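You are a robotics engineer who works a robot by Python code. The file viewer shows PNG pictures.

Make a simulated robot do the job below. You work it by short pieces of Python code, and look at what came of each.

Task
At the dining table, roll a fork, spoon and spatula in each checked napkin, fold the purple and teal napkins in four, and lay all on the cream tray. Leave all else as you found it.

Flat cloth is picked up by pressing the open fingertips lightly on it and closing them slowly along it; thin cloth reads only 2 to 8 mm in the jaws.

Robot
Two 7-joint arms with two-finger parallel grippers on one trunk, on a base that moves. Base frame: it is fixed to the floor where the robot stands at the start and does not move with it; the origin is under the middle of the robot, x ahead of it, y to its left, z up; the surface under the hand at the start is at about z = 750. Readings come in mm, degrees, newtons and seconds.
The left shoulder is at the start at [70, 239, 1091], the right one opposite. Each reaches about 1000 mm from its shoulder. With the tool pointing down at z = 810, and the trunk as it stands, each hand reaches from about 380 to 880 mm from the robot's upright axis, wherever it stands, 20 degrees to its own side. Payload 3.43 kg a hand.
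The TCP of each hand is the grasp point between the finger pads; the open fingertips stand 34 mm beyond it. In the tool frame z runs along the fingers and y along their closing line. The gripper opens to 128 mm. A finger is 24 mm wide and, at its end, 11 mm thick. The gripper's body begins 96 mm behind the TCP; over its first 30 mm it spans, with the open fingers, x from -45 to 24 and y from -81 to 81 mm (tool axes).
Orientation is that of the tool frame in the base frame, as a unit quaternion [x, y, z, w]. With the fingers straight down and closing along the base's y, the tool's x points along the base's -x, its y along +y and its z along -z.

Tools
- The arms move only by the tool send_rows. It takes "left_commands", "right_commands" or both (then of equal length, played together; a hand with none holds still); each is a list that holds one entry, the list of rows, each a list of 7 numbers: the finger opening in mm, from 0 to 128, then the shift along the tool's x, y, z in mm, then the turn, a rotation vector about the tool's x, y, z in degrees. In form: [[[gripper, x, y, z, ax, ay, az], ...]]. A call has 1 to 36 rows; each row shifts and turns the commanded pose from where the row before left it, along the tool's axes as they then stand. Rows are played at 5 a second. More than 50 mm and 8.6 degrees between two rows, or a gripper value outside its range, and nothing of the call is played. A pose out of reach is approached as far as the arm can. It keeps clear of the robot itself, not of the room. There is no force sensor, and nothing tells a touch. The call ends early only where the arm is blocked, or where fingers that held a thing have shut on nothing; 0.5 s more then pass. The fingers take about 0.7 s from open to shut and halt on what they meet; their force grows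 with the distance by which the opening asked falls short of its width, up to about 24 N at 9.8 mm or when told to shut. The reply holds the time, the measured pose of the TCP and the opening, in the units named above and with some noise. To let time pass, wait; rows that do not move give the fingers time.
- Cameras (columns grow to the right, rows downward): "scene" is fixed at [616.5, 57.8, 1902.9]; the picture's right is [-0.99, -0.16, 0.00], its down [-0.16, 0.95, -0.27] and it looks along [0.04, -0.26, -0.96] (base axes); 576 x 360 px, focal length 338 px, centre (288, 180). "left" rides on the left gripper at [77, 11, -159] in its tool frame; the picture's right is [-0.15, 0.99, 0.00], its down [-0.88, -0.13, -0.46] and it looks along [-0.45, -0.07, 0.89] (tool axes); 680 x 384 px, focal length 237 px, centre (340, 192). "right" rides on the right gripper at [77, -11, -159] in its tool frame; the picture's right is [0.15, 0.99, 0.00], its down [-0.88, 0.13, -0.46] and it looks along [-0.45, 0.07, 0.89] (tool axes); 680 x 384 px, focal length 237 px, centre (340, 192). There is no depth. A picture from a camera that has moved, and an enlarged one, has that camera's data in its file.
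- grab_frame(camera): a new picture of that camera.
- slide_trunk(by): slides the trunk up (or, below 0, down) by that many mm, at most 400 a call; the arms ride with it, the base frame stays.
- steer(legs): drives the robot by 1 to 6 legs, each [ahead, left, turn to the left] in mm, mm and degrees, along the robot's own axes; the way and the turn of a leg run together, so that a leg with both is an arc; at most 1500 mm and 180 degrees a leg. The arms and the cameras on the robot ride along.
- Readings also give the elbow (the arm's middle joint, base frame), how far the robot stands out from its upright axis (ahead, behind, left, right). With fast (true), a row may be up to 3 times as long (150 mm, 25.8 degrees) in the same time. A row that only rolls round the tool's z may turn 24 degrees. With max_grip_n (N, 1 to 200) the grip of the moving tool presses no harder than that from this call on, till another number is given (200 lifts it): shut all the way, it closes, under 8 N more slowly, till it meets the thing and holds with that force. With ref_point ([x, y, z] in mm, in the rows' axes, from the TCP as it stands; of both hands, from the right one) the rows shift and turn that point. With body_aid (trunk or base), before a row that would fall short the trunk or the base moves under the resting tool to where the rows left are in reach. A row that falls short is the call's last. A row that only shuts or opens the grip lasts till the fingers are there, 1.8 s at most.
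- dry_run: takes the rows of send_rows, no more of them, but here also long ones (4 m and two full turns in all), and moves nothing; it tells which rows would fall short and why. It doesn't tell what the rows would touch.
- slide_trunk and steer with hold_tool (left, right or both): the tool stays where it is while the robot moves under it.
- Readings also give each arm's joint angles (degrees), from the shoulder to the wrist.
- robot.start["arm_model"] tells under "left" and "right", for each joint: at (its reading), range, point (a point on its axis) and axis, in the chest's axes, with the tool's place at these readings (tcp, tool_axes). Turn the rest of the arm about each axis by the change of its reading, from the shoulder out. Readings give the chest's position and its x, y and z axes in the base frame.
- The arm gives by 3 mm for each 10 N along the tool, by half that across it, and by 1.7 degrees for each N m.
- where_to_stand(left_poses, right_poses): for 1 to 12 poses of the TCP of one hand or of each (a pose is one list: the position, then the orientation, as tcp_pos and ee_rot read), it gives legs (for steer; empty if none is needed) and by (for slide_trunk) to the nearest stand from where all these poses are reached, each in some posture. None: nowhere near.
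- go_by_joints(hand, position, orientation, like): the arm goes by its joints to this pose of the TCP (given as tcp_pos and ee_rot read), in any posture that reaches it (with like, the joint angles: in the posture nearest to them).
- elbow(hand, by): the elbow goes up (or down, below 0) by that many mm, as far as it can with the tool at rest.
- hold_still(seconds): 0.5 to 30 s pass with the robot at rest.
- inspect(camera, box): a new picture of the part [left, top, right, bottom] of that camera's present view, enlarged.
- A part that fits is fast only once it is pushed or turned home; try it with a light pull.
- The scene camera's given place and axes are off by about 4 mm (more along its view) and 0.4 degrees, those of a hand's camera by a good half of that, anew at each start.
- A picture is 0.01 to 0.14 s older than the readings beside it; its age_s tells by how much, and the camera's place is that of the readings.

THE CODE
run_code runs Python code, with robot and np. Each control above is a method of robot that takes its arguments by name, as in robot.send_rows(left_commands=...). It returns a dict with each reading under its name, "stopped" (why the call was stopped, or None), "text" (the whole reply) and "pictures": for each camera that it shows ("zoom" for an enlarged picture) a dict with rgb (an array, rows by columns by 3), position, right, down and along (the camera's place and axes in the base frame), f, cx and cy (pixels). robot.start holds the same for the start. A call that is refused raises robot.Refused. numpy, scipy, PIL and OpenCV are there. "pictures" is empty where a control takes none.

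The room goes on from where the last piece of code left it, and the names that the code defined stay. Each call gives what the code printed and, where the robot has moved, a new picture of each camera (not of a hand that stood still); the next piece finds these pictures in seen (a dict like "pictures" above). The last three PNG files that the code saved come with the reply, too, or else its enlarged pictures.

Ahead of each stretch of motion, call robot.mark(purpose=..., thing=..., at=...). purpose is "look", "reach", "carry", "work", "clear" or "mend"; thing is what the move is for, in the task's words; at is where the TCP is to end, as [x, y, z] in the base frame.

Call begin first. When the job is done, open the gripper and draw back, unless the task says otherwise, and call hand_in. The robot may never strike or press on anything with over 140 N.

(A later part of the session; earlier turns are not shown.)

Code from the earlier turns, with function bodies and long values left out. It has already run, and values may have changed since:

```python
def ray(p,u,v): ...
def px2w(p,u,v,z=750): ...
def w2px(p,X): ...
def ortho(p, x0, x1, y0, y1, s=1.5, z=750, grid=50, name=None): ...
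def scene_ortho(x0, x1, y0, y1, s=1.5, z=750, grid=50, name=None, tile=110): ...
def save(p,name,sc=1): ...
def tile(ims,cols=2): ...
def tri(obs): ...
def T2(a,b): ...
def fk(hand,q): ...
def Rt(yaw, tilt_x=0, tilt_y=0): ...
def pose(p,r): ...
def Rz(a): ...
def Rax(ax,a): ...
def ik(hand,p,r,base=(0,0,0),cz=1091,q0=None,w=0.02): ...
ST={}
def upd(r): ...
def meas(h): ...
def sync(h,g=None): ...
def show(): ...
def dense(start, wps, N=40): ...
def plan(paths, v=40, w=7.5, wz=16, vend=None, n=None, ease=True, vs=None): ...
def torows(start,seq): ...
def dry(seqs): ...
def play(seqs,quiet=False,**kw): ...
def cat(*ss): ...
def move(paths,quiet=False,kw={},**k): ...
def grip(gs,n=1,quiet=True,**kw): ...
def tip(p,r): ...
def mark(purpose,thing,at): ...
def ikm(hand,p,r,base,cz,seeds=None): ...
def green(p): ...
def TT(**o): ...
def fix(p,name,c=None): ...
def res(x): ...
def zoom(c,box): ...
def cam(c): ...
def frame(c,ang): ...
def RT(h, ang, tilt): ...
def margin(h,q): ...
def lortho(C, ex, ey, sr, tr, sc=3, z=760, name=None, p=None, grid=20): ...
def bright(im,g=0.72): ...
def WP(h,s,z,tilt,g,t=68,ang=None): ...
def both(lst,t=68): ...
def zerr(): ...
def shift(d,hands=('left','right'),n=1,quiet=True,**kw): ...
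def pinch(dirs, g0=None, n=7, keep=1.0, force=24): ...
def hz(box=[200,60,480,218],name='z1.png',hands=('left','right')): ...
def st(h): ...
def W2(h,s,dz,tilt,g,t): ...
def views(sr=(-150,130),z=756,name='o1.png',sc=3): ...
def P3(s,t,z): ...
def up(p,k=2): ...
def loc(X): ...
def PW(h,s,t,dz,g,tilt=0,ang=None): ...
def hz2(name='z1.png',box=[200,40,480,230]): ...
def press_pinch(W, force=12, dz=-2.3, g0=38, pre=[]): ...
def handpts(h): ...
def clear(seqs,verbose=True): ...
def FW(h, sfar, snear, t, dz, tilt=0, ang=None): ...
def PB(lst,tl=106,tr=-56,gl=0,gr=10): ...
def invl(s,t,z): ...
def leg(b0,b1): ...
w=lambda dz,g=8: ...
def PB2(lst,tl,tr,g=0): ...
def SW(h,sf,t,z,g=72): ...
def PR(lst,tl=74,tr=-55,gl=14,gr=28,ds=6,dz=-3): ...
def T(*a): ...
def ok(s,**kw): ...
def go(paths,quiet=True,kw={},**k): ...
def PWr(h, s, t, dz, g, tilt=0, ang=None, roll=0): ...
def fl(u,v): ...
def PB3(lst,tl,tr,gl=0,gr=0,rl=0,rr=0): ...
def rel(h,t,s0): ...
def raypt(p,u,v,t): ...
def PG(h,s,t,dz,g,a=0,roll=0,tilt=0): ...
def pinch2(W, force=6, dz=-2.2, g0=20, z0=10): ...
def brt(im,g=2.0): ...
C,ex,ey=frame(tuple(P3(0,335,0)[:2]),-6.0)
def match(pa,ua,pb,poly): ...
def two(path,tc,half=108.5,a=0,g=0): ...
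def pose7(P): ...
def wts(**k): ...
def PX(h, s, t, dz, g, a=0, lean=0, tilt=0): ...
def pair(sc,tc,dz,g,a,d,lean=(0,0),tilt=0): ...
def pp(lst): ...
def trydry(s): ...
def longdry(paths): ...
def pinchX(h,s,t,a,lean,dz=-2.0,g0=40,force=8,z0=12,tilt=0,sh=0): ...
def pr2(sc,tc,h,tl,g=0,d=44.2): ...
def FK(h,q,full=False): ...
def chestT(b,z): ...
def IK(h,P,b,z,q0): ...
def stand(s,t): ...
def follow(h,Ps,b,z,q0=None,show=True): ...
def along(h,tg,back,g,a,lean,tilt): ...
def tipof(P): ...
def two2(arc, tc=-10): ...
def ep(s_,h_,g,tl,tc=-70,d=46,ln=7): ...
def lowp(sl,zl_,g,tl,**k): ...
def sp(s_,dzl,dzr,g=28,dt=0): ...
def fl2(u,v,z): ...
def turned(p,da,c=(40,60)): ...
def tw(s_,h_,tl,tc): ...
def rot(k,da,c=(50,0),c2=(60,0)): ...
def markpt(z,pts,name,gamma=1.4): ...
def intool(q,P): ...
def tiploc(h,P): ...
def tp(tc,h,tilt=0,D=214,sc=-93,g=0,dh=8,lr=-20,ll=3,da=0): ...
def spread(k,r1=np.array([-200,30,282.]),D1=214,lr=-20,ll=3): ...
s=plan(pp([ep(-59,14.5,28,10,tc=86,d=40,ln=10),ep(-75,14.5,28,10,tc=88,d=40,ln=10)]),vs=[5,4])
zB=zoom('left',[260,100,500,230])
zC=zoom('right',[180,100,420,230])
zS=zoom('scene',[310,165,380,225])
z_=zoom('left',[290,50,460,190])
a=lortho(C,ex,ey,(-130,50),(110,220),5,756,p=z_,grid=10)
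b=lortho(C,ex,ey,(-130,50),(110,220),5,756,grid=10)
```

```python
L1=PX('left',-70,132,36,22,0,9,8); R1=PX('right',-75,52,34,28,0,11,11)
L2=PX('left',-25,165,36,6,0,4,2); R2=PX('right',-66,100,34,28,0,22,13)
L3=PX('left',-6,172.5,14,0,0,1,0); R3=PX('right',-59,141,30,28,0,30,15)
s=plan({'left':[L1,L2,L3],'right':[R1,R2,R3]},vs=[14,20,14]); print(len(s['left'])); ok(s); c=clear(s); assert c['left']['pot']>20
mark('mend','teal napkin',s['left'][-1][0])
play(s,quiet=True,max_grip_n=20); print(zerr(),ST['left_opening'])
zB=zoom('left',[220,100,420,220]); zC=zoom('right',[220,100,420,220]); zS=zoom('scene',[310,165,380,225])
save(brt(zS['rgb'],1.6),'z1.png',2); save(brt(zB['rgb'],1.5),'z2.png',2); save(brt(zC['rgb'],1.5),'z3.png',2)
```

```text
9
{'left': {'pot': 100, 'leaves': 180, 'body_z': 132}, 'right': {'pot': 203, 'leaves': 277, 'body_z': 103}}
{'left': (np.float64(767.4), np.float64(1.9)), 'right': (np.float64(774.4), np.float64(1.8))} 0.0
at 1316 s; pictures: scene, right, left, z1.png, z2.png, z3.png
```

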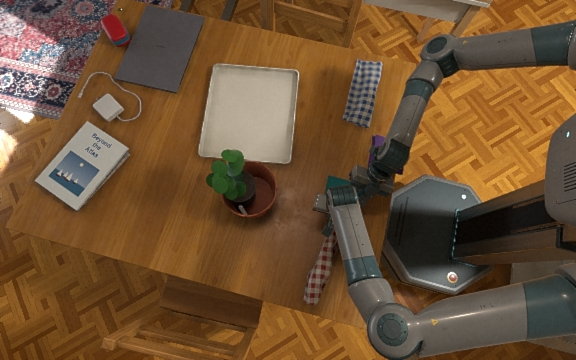

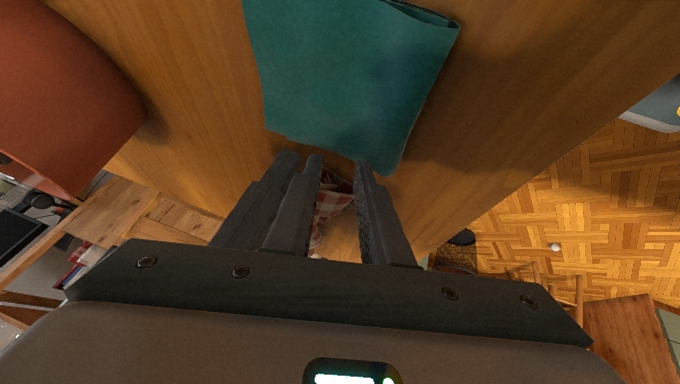

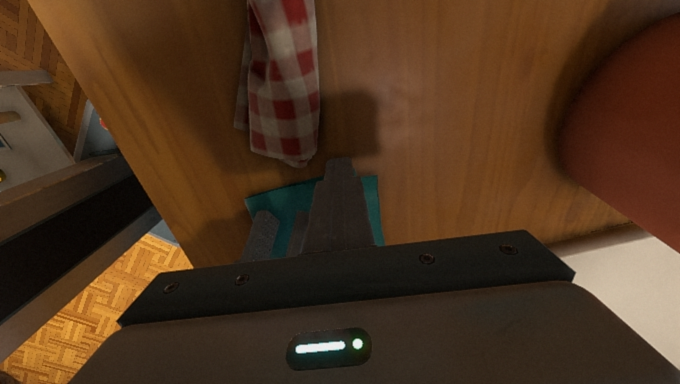

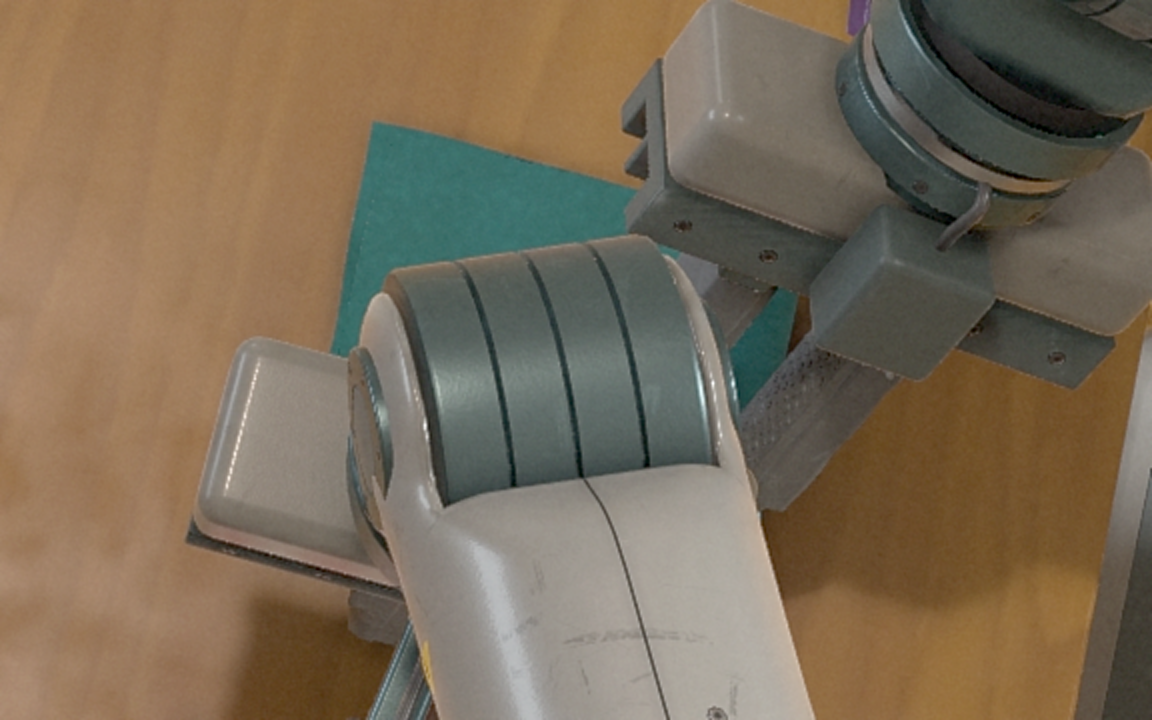

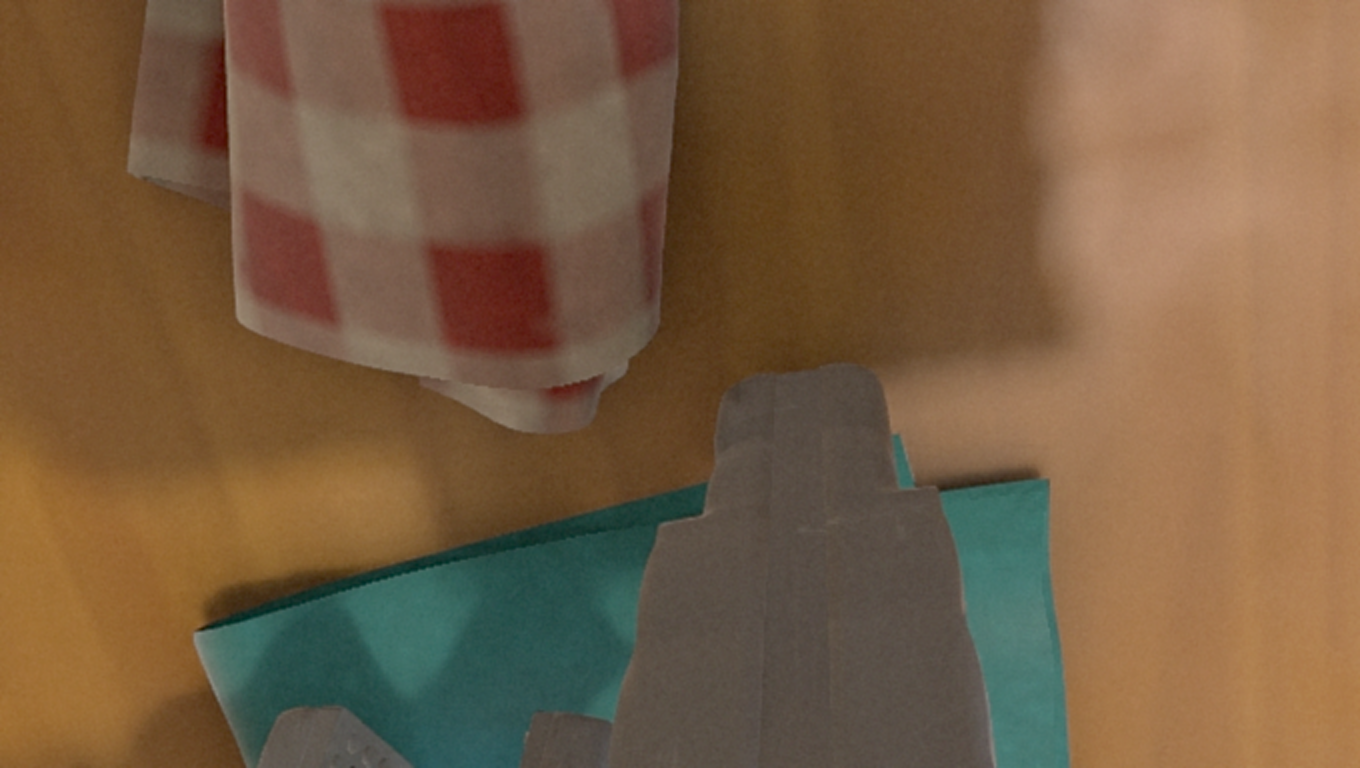

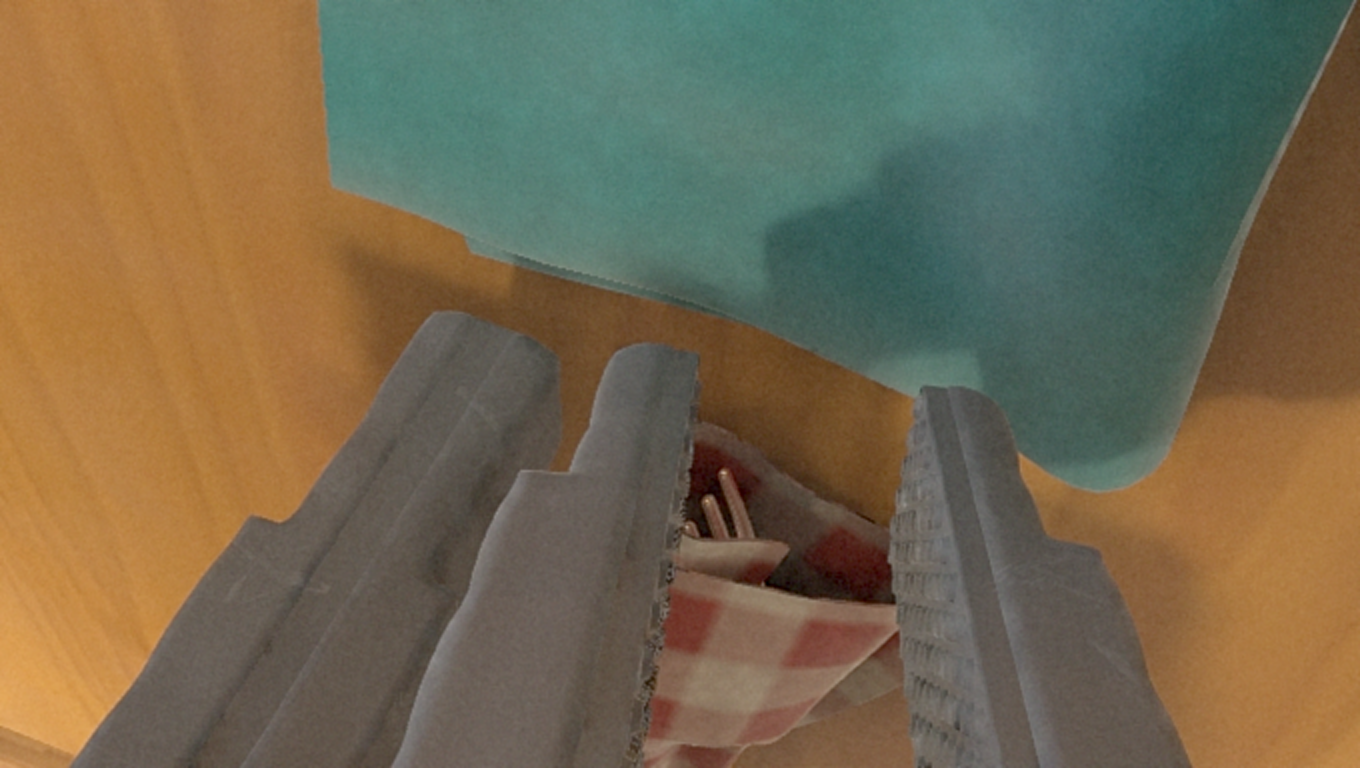

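```python
L4=PX('left',-6,172,4,0,0,0,0); L5=PX('left',-6,172,-2.2,0,0,0,0)
R4=PX('right',-59,141,24,28,0,30,15); R5=PX('right',-59,141,15.5,28,0,30,15); R6=PX('right',-79,142,15.5,28,0,30,15)
s=plan({'left':[L4,L5,L5,L5],'right':[R3,R4,R5,R6]},vs=[10,4,5,4]); print(len(s['left'])); ok(s)
mark('mend','teal napkin',s['right'][-1][0])
play(s,quiet=True); print(zerr())
zB=zoom('left',[220,100,420,220]); zC=zoom('right',[220,0,480,200]); zS=zoom('scene',[310,165,380,225])
save(brt(zS['rgb'],1.6),'z1.png',2); save(brt(zB['rgb'],1.5),'z2.png',2); save(brt(zC['rgb'],1.5),'z3.png',2)
```

```text
11
{'left': (np.float64(751.8), np.float64(2.5)), 'right': (np.float64(760.1), np.float64(2.0))}
at 1319 s; pictures: scene, right, left, z1.png, z2.png, z3.png
```

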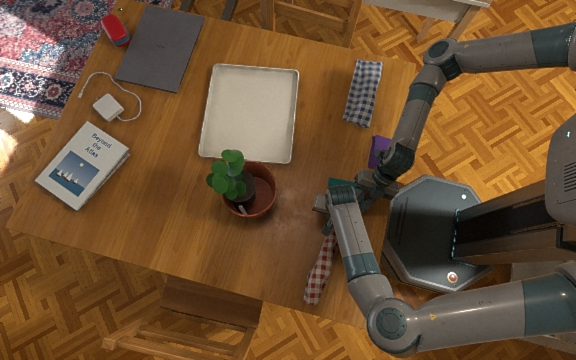

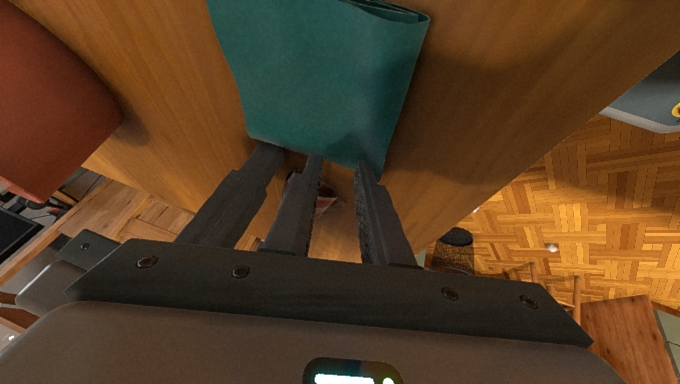

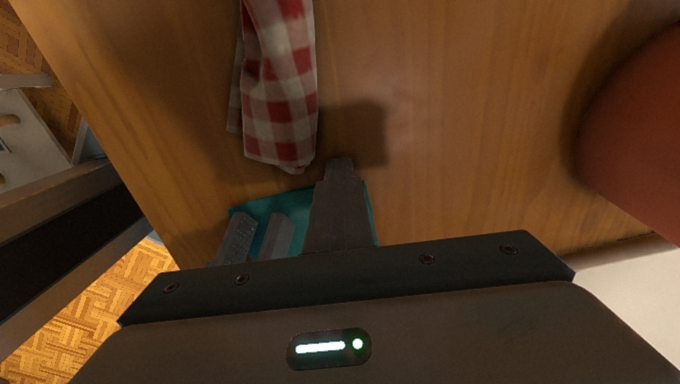

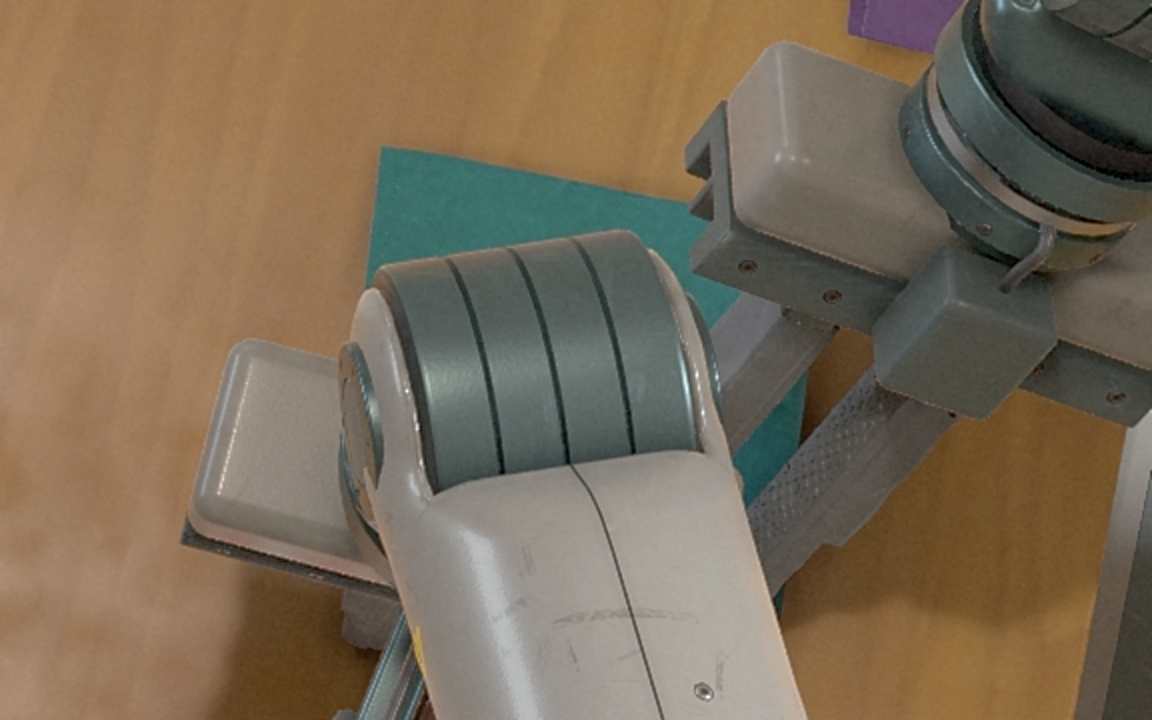

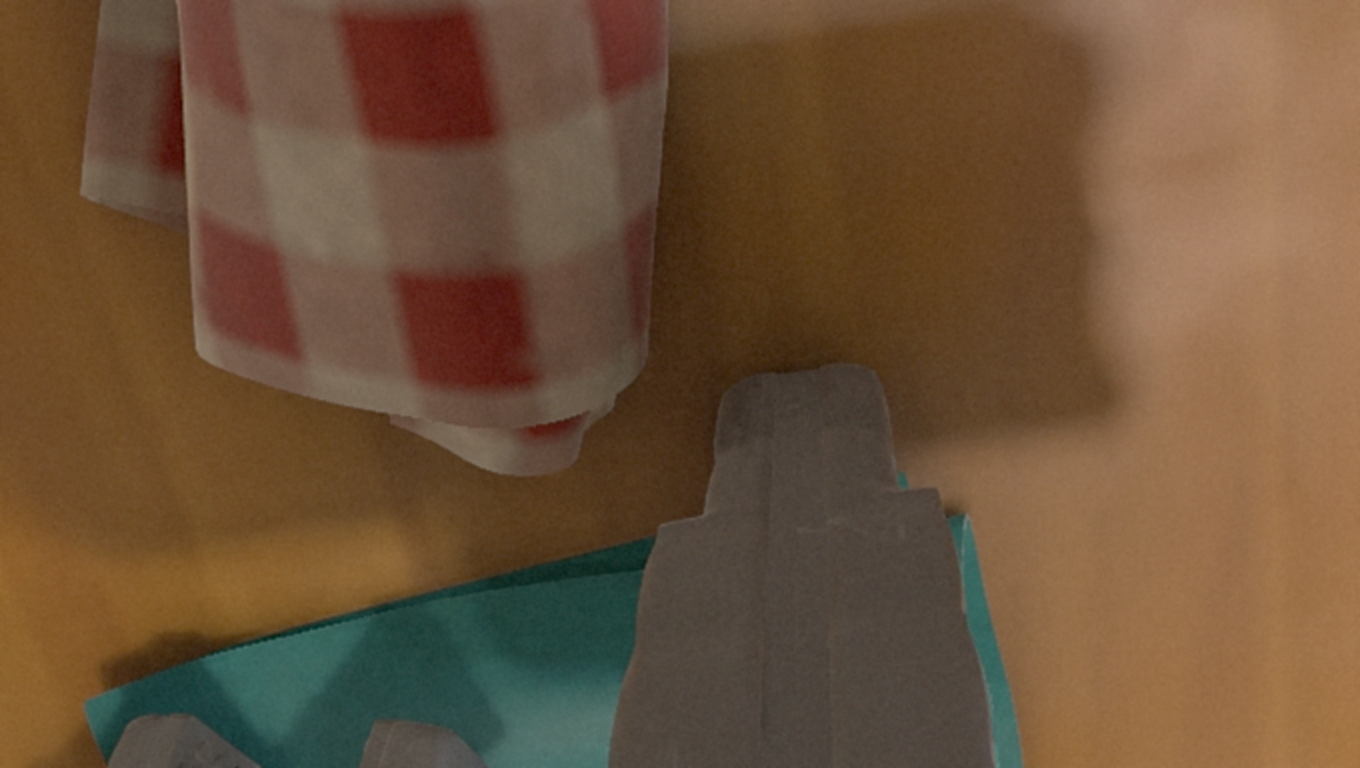

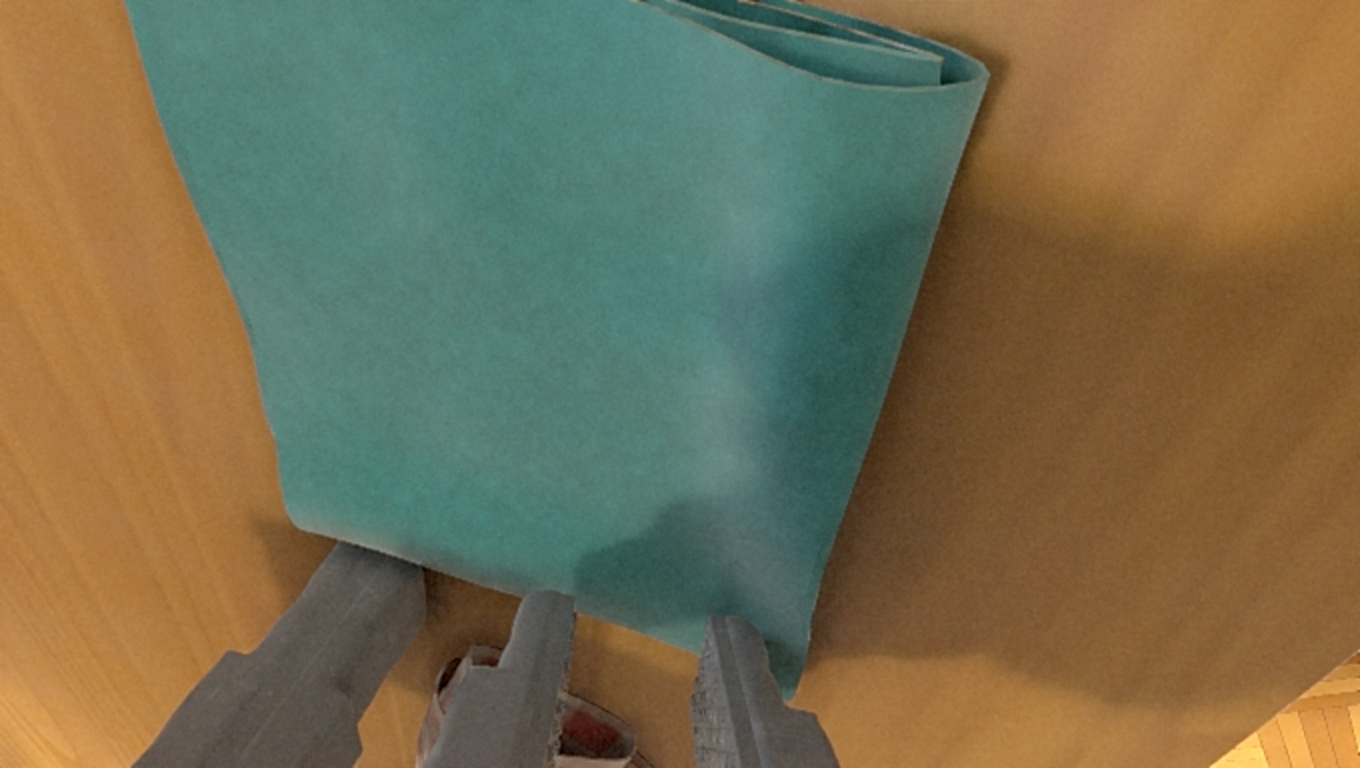

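```python
print('top far-left',loc(px2w(zB,968/2,515/2,758))); T((zB,968/2,515/2),(zC,292/2,524/2))
print('low far-left',loc(px2w(zB,903/2,473/2,753)))
print('crease left',loc(px2w(zB,86/2,703/2,760))); T((zB,86/2,703/2),(zC,791/2,698/2))
print('far right',loc(px2w(zS,382/2,147/2,752)),'crease right',loc(px2w(zC,988/2,75/2,756)))
```

```text
top far-left [ 14.9 161.    8. ]
[ 15.6 157.9   1.9] [0.5 0.5]
low far-left [  6.9 166.3   3. ]
crease left [-113.1  151.2   10. ]
[-115.9  149.3    6.2] [0.3 0.3]
far right [25.7 39.1  2. ] crease right [-105.8   25.3    6. ]
at 1319 s; pictures: none, as the robot has not moved
```

```python
R7=PX('right',-85.5,143,15.5,28,0,30,15); R8=PX('right',-86,138,34,28,0,29,14)
L6=PX('left',-6,173,16,0,0,1,0)
s=plan({'left':[L5,L5,L6],'right':[R7,R8,PX('right',-88,110,40,28,0,24,12)]},vs=[4,10,16]); ok(s)
mark('mend','teal napkin',s['right'][-1][0])
play(s,quiet=True)
L7=PX('left',-35,160,38,18,0,4,0); R9=PX('right',-90,70,40,28,0,14,6)
q=pair(-87,88,(30,30),28,0,46,(7,7),0)
s=plan({'left':[L7,q['left']],'right':[R9,q['right']]},vs=[22,20]); ok(s)
mark('reach','teal napkin',s['right'][-1][0])
play(s,quiet=True); print(zerr())
pl=cam('left'); pr=cam('right')
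zB=zoom('left',[260,90,500,230]); zC=zoom('right',[180,90,420,230]); zS=zoom('scene',[310,165,380,225])
save(brt(zS['rgb'],1.6),'z1.png',2); save(brt(zB['rgb'],1.5),'z2.png',2); save(brt(zC['rgb'],1.5),'z3.png',2)
```

```text
{'left': (np.float64(782.5), np.float64(1.3)), 'right': (np.float64(779.4), np.float64(1.5))}
at 1323 s; pictures: scene, right, left, z1.png, z2.png, z3.png
```

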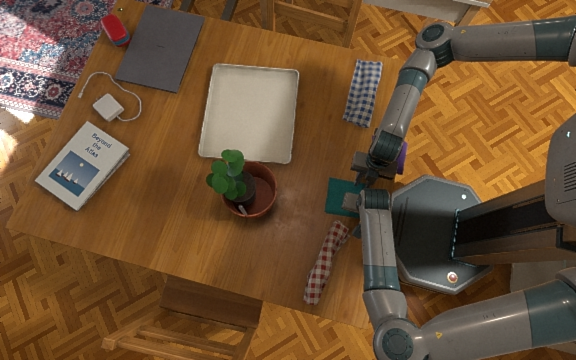

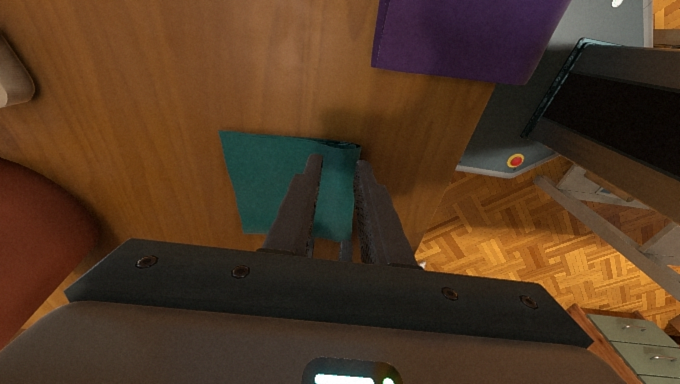

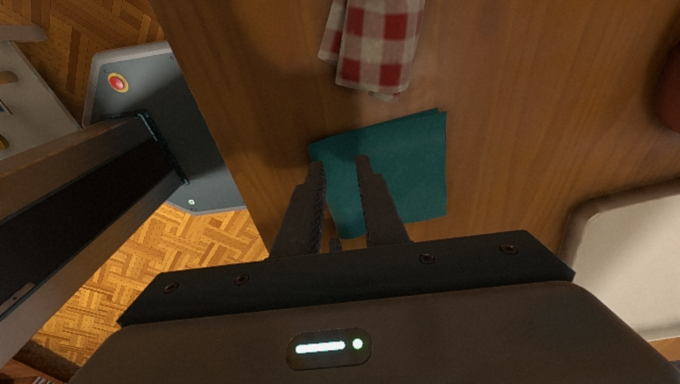

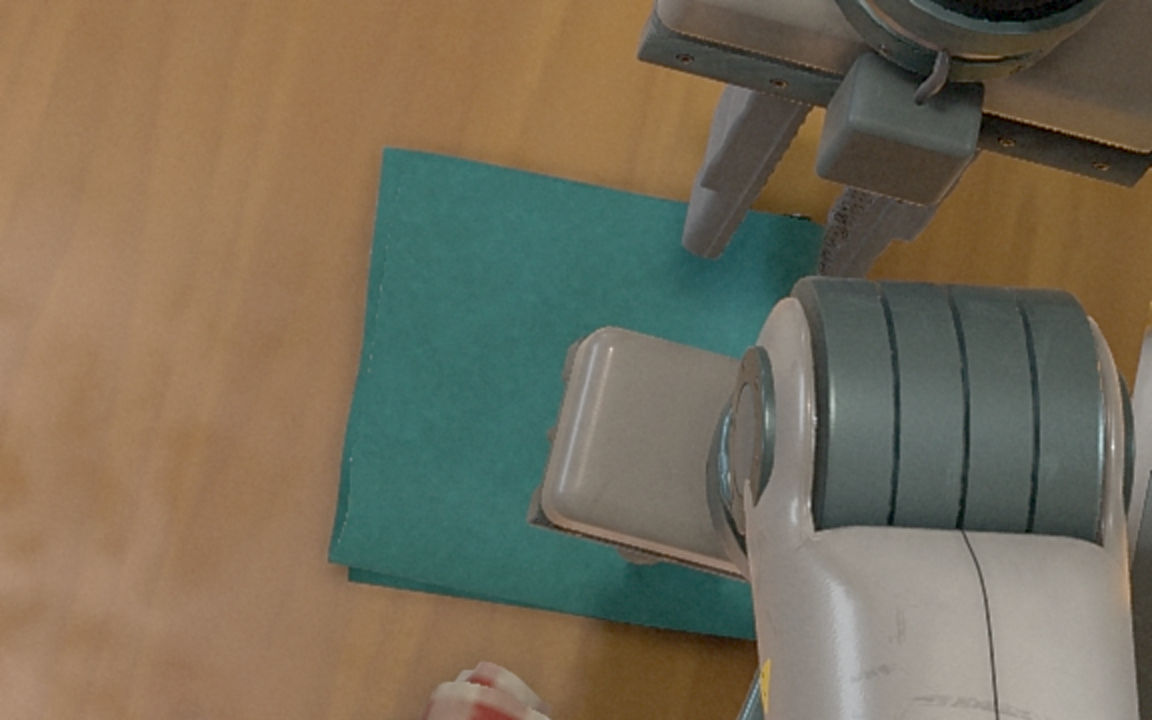

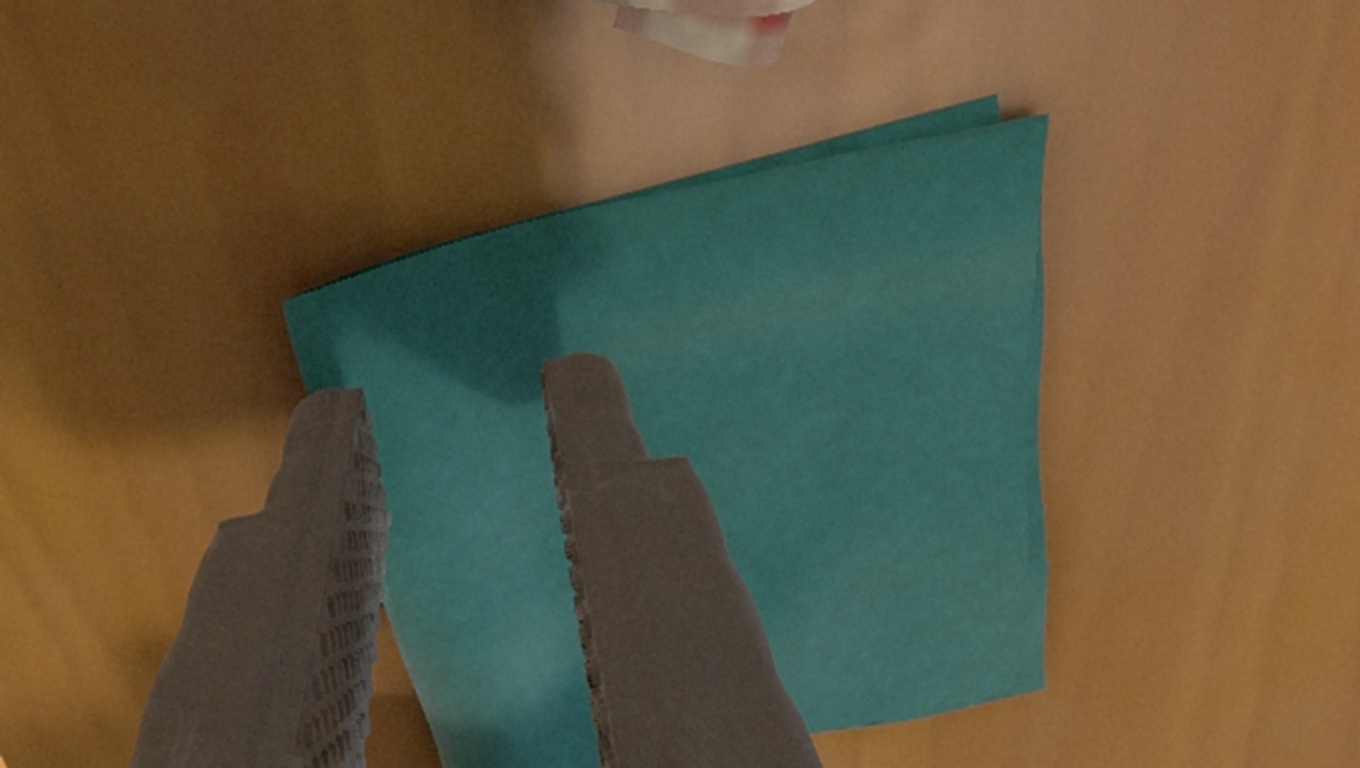

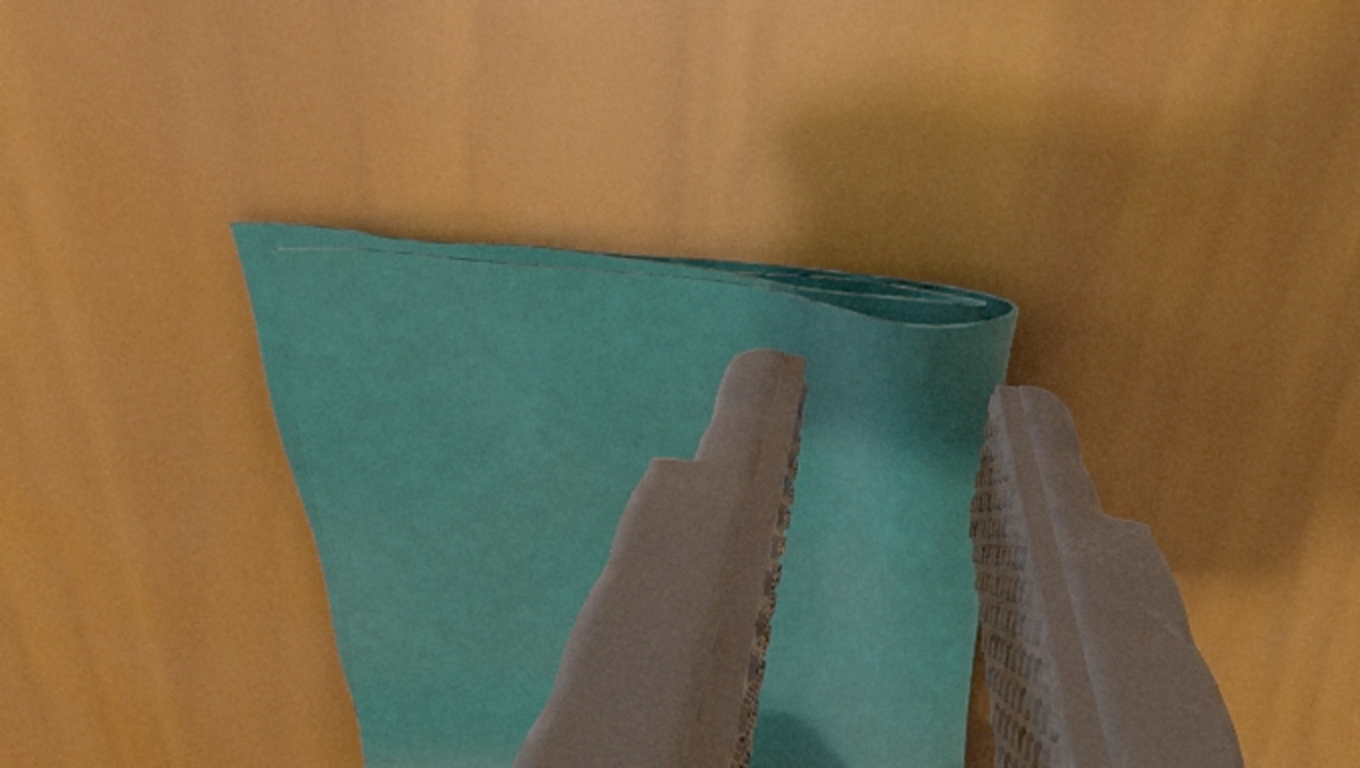

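```python
q1=pair(-84,91,(8,8),28,4.7,46,(7,7),0); q2=pair(-84,91,(0.8,2.3),28,4.7,46,(7,7),0)
s=plan(pp([q1,q2]),vs=[12,4]); ok(s)
mark('work','teal napkin',s['right'][-1][0])
play(s,quiet=True); print(zerr())
q3=pair(-196,88,(0.8,2.3),28,0,46,(7,7),0)
s=plan(pp([q3]),v=11); ok(s); play(s,quiet=True); print(zerr())
pl=cam('left'); pr=cam('right')
a=lortho(C,ex,ey,(-250,-60),(-10,190),3,754,p=pl); b=lortho(C,ex,ey,(-250,-60),(-10,190),3,754,p=pr)
save(tile([a,b]),'o1.png'); hz2('z1.png',[200,70,480,230])
```

```text
{'left': (np.float64(754.5), np.float64(2.5)), 'right': (np.float64(752.6), np.float64(2.4))}
{'left': (np.float64(753.5), np.float64(1.5)), 'right': (np.float64(751.9), np.float64(1.7))}
at 1327 s; pictures: scene, right, left, o1.png, z1.png
```

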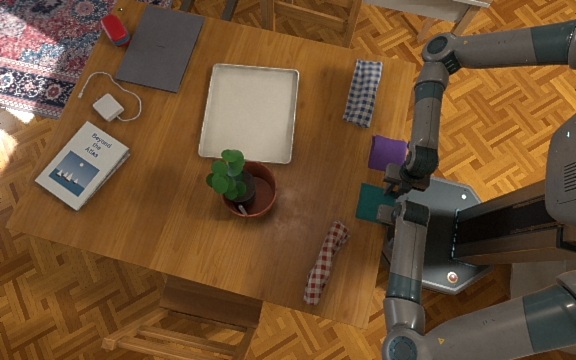

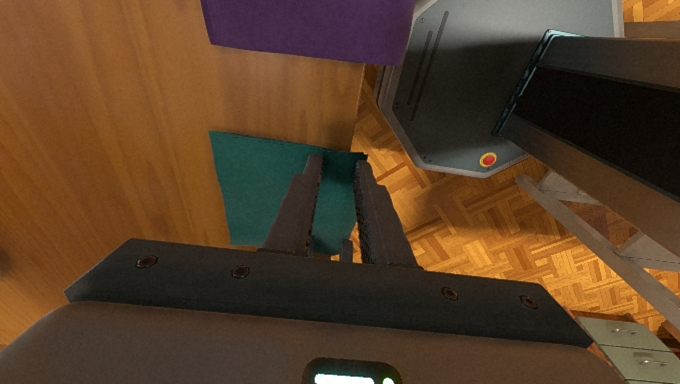

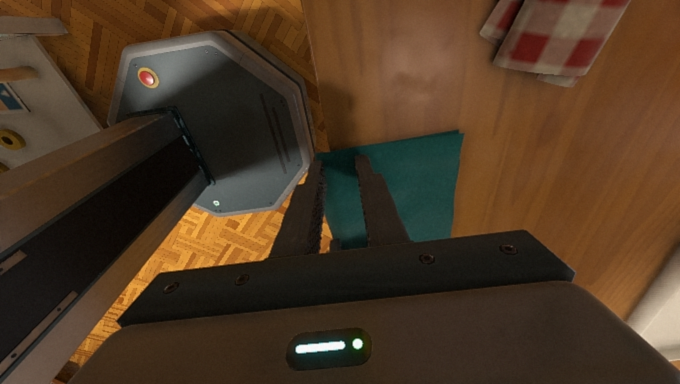

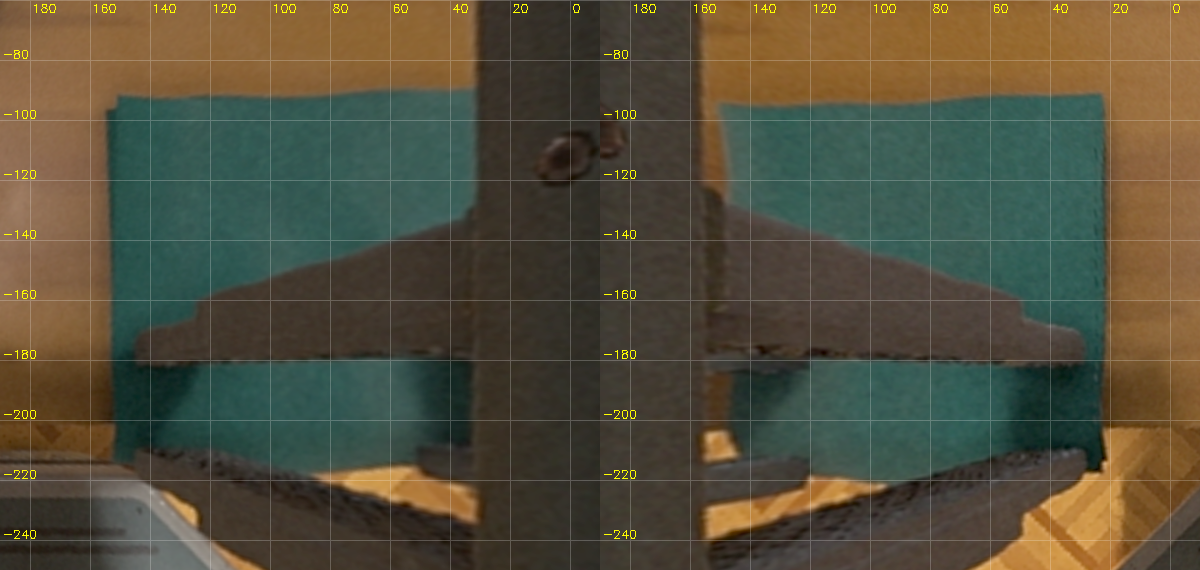

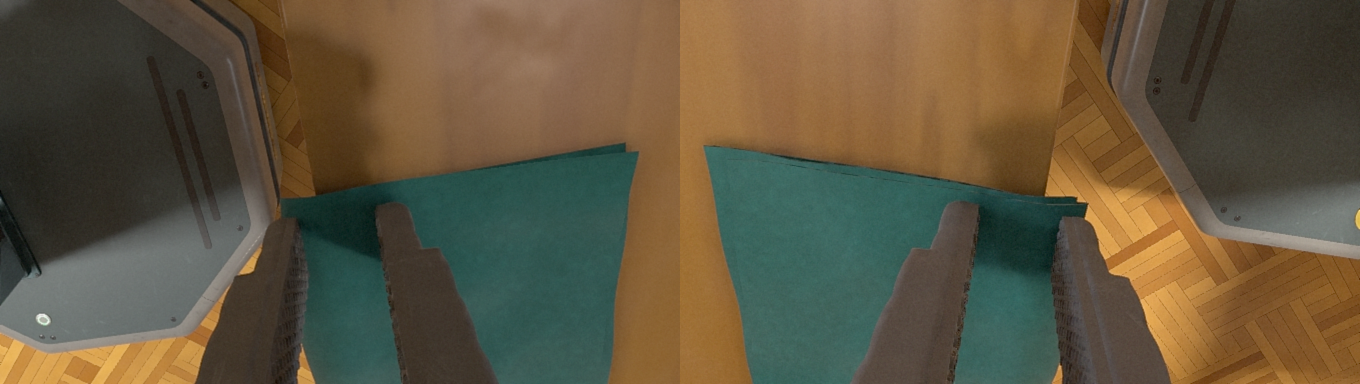

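```python
s=plan(pp([pair(-203,88,(0.8,2.3),28,0,46,(7,7),0),pair(-203,88,(16,16),28,0,46,(7,7),0),pair(-190,80,(55,55),32,0,54,(6,6),2)]),vs=[5,8,22]); ok(s)
mark('work','teal napkin',s['right'][-1][0])
play(s,quiet=True)
lortho(C,ex,ey,(110,560),(-380,110),2,778,name='o1.png')
pl=cam('left'); pr=cam('right')
a=lortho(C,ex,ey,(-250,-60),(-10,190),3,754,p=pl); b=lortho(C,ex,ey,(-250,-60),(-10,190),3,754,p=pr)
save(tile([a,b]),'o2.png')
orig=[loc([650,-283,778]),loc([603,-660,778]),loc([930,-697,778]),loc([978,-322,778])]; print(orig)
```

```text
[array([148. ,  63.3,  28. ]), array([ 140.6, -316.6,   28. ]), array([ 469.7, -319.2,   28. ]), array([478.3,  58.8,  28. ])]
at 1329 s; pictures: scene, right, left, o1.png, o2.png
```

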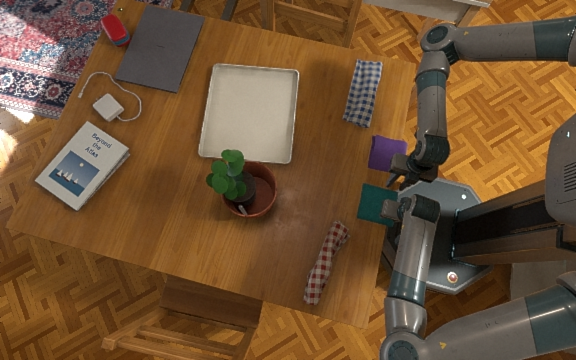

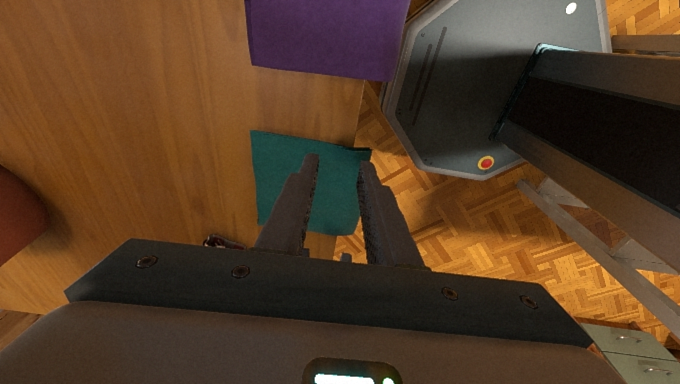

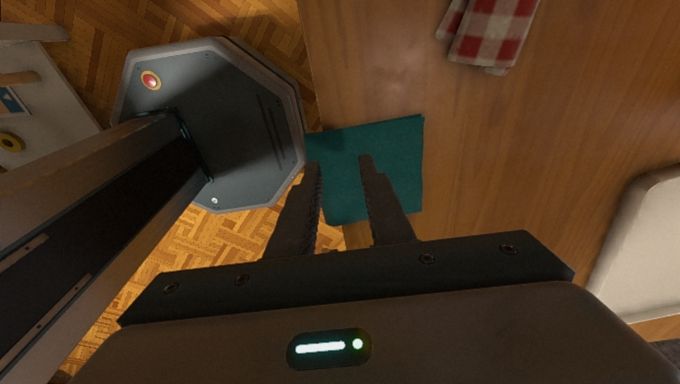

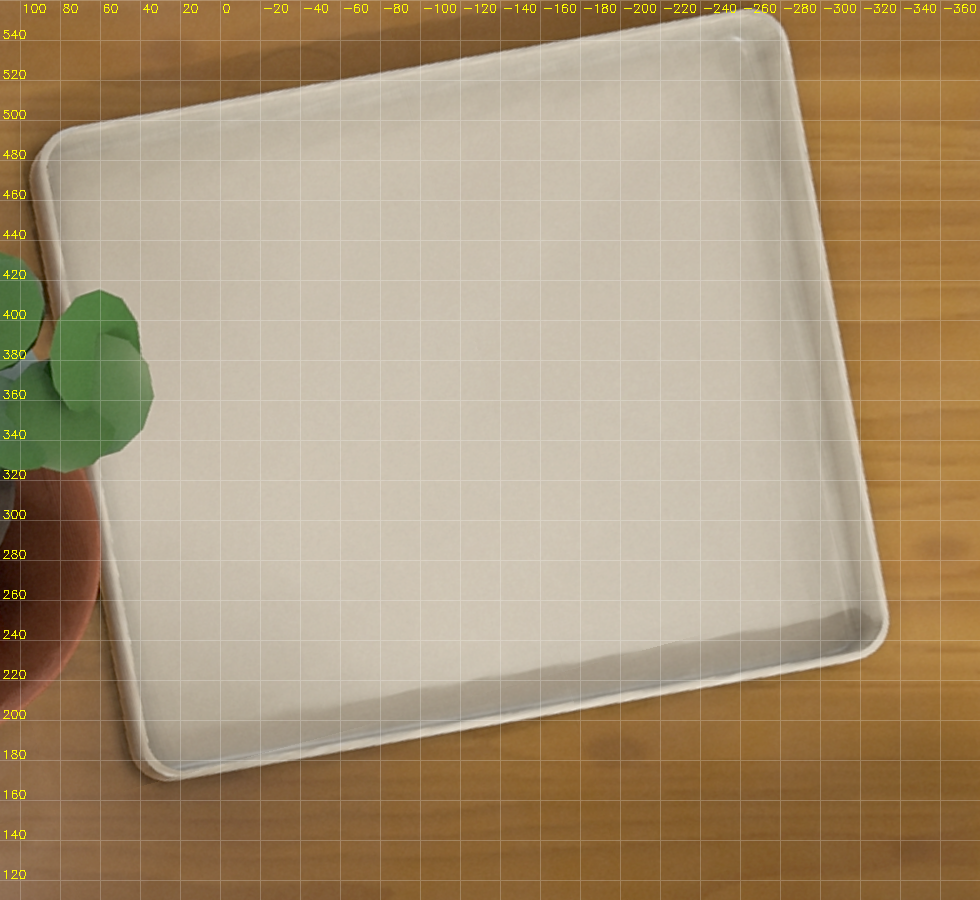

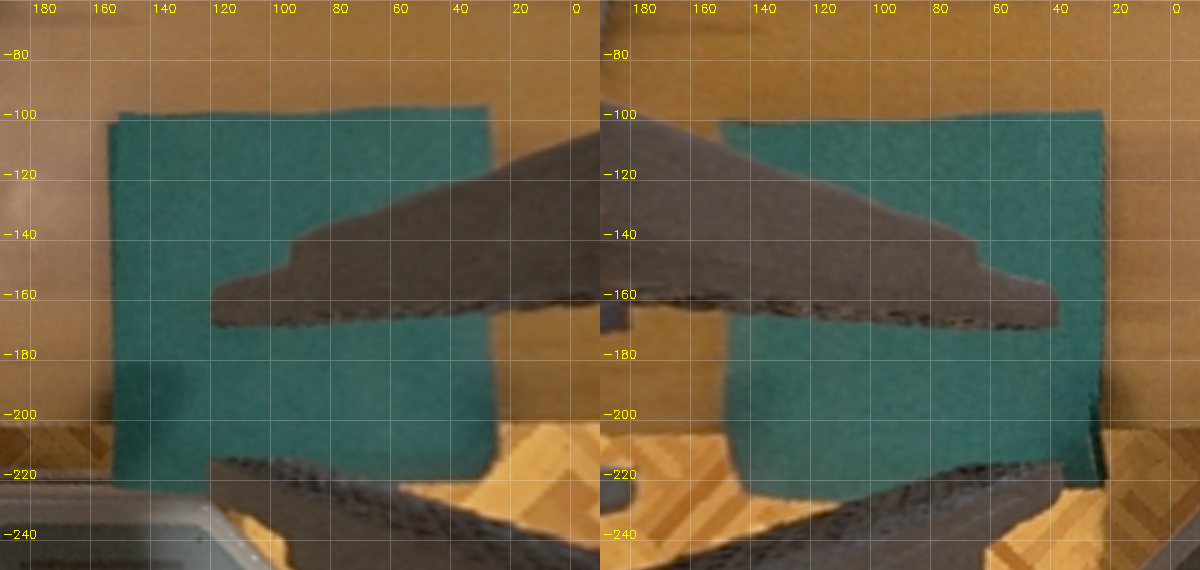

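```python
p0=robot.start['pictures']['scene']
try: p0=fix(p0,'scene')
except Exception as e: print(e)
lortho(C,ex,ey,(110,560),(-380,110),2,778,name='o1.png',p=p0)
def trayp(cs,ct,an,h_,g,tl,x=-163,d=110):
    a=np.radians(an); return pair(cs+x*np.cos(a),ct+x*np.sin(a),h_,g,an,d,(0,0),tl)
TN=(363,-120,9.9); TO=(309.2,-128.4,-1.2)
for tl in (8,14,20):
    way=[pair(-100,20,80,34,3,70,(4,4),4),pair(60,-90,90,36,7,95,(1,1),tl),trayp(*TN,55,36,tl,x=-172),trayp(*TN,14,36,tl),trayp(*TO,14,36,tl)]
    s=plan(pp(way),v=45); print(tl,len(s['left'])); d=dry(s); clear(s)
```

```text
8 16
DRY: every row is in reach
{'left': {'pot': 87, 'leaves': 98, 'body_z': 133}, 'right': {'pot': 273, 'leaves': 284, 'body_z': 129}}
14 16
DRY: every row is in reach
{'left': {'pot': 95, 'leaves': 111, 'body_z': 121}, 'right': {'pot': 277, 'leaves': 292, 'body_z': 118}}
20 16
DRY: every row is in reach
{'left': {'pot': 104, 'leaves': 120, 'body_z': 109}, 'right': {'pot': 279, 'leaves': 300, 'body_z': 106}}
at 1329 s; pictures: scene, o1.png
```

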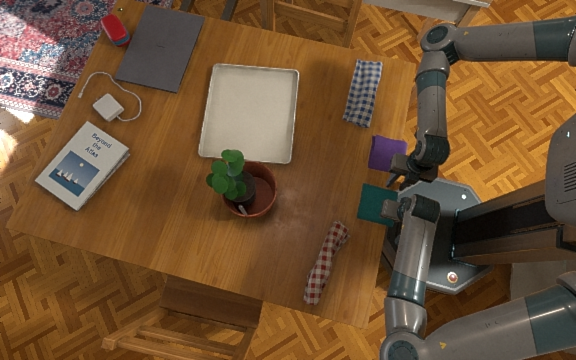

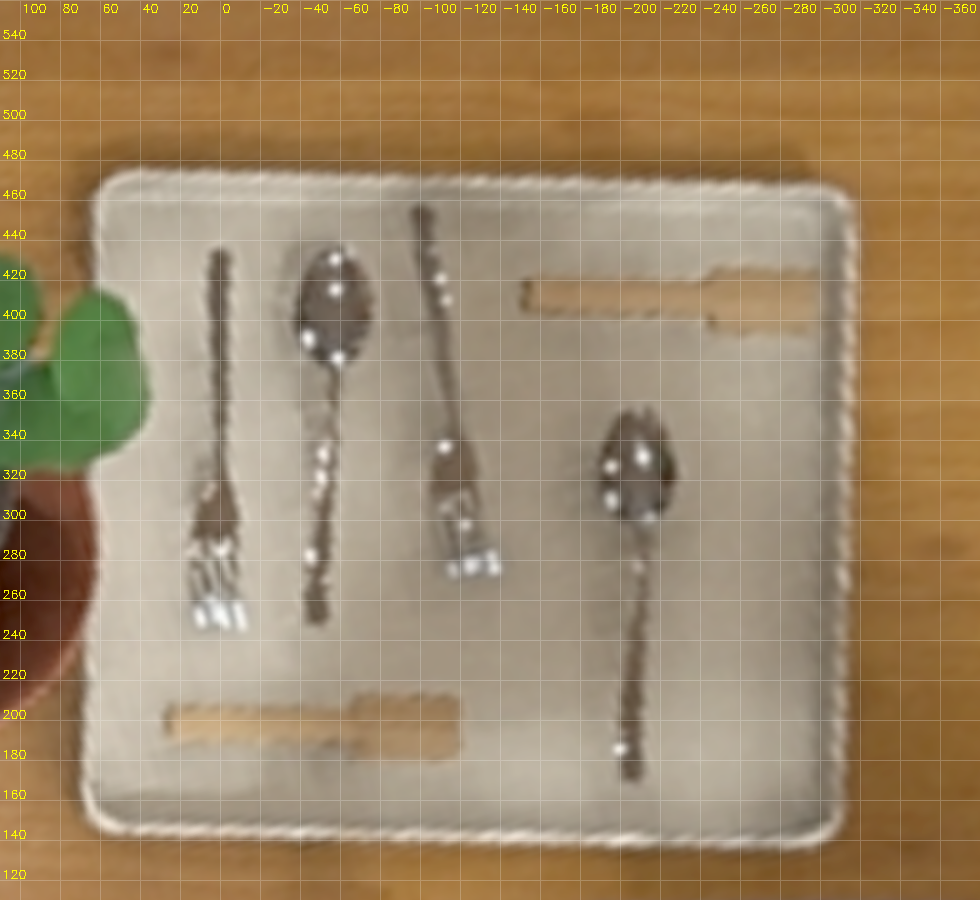

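```python
TO=(305,-125,-1.3); tl=7
way=[pair(-100,20,80,34,3,70,(4,4),4),pair(60,-90,90,36,7,95,(1,1),tl),trayp(*TN,52,38,tl,x=-168)]
s=plan(pp(way),v=45); ok(s)
mark('mend','cream tray',s['right'][-1][0])
play(s,quiet=True)
zB=zoom('left',[240,40,460,220]); zC=zoom('right',[220,40,440,220])
save(brt(zB['rgb'],1.1),'z2.png',2); save(brt(zC['rgb'],1.1),'z3.png',2)
a=lortho(C,ex,ey,(120,300),(-120,80),3,778,p=cam('left')); b=lortho(C,ex,ey,(120,300),(-360,-160),3,778,p=cam('right'))
save(tile([a,b]),'o2.png')
```

```text
at 1333 s; pictures: scene, right, left, z2.png, z3.png, o2.png
```

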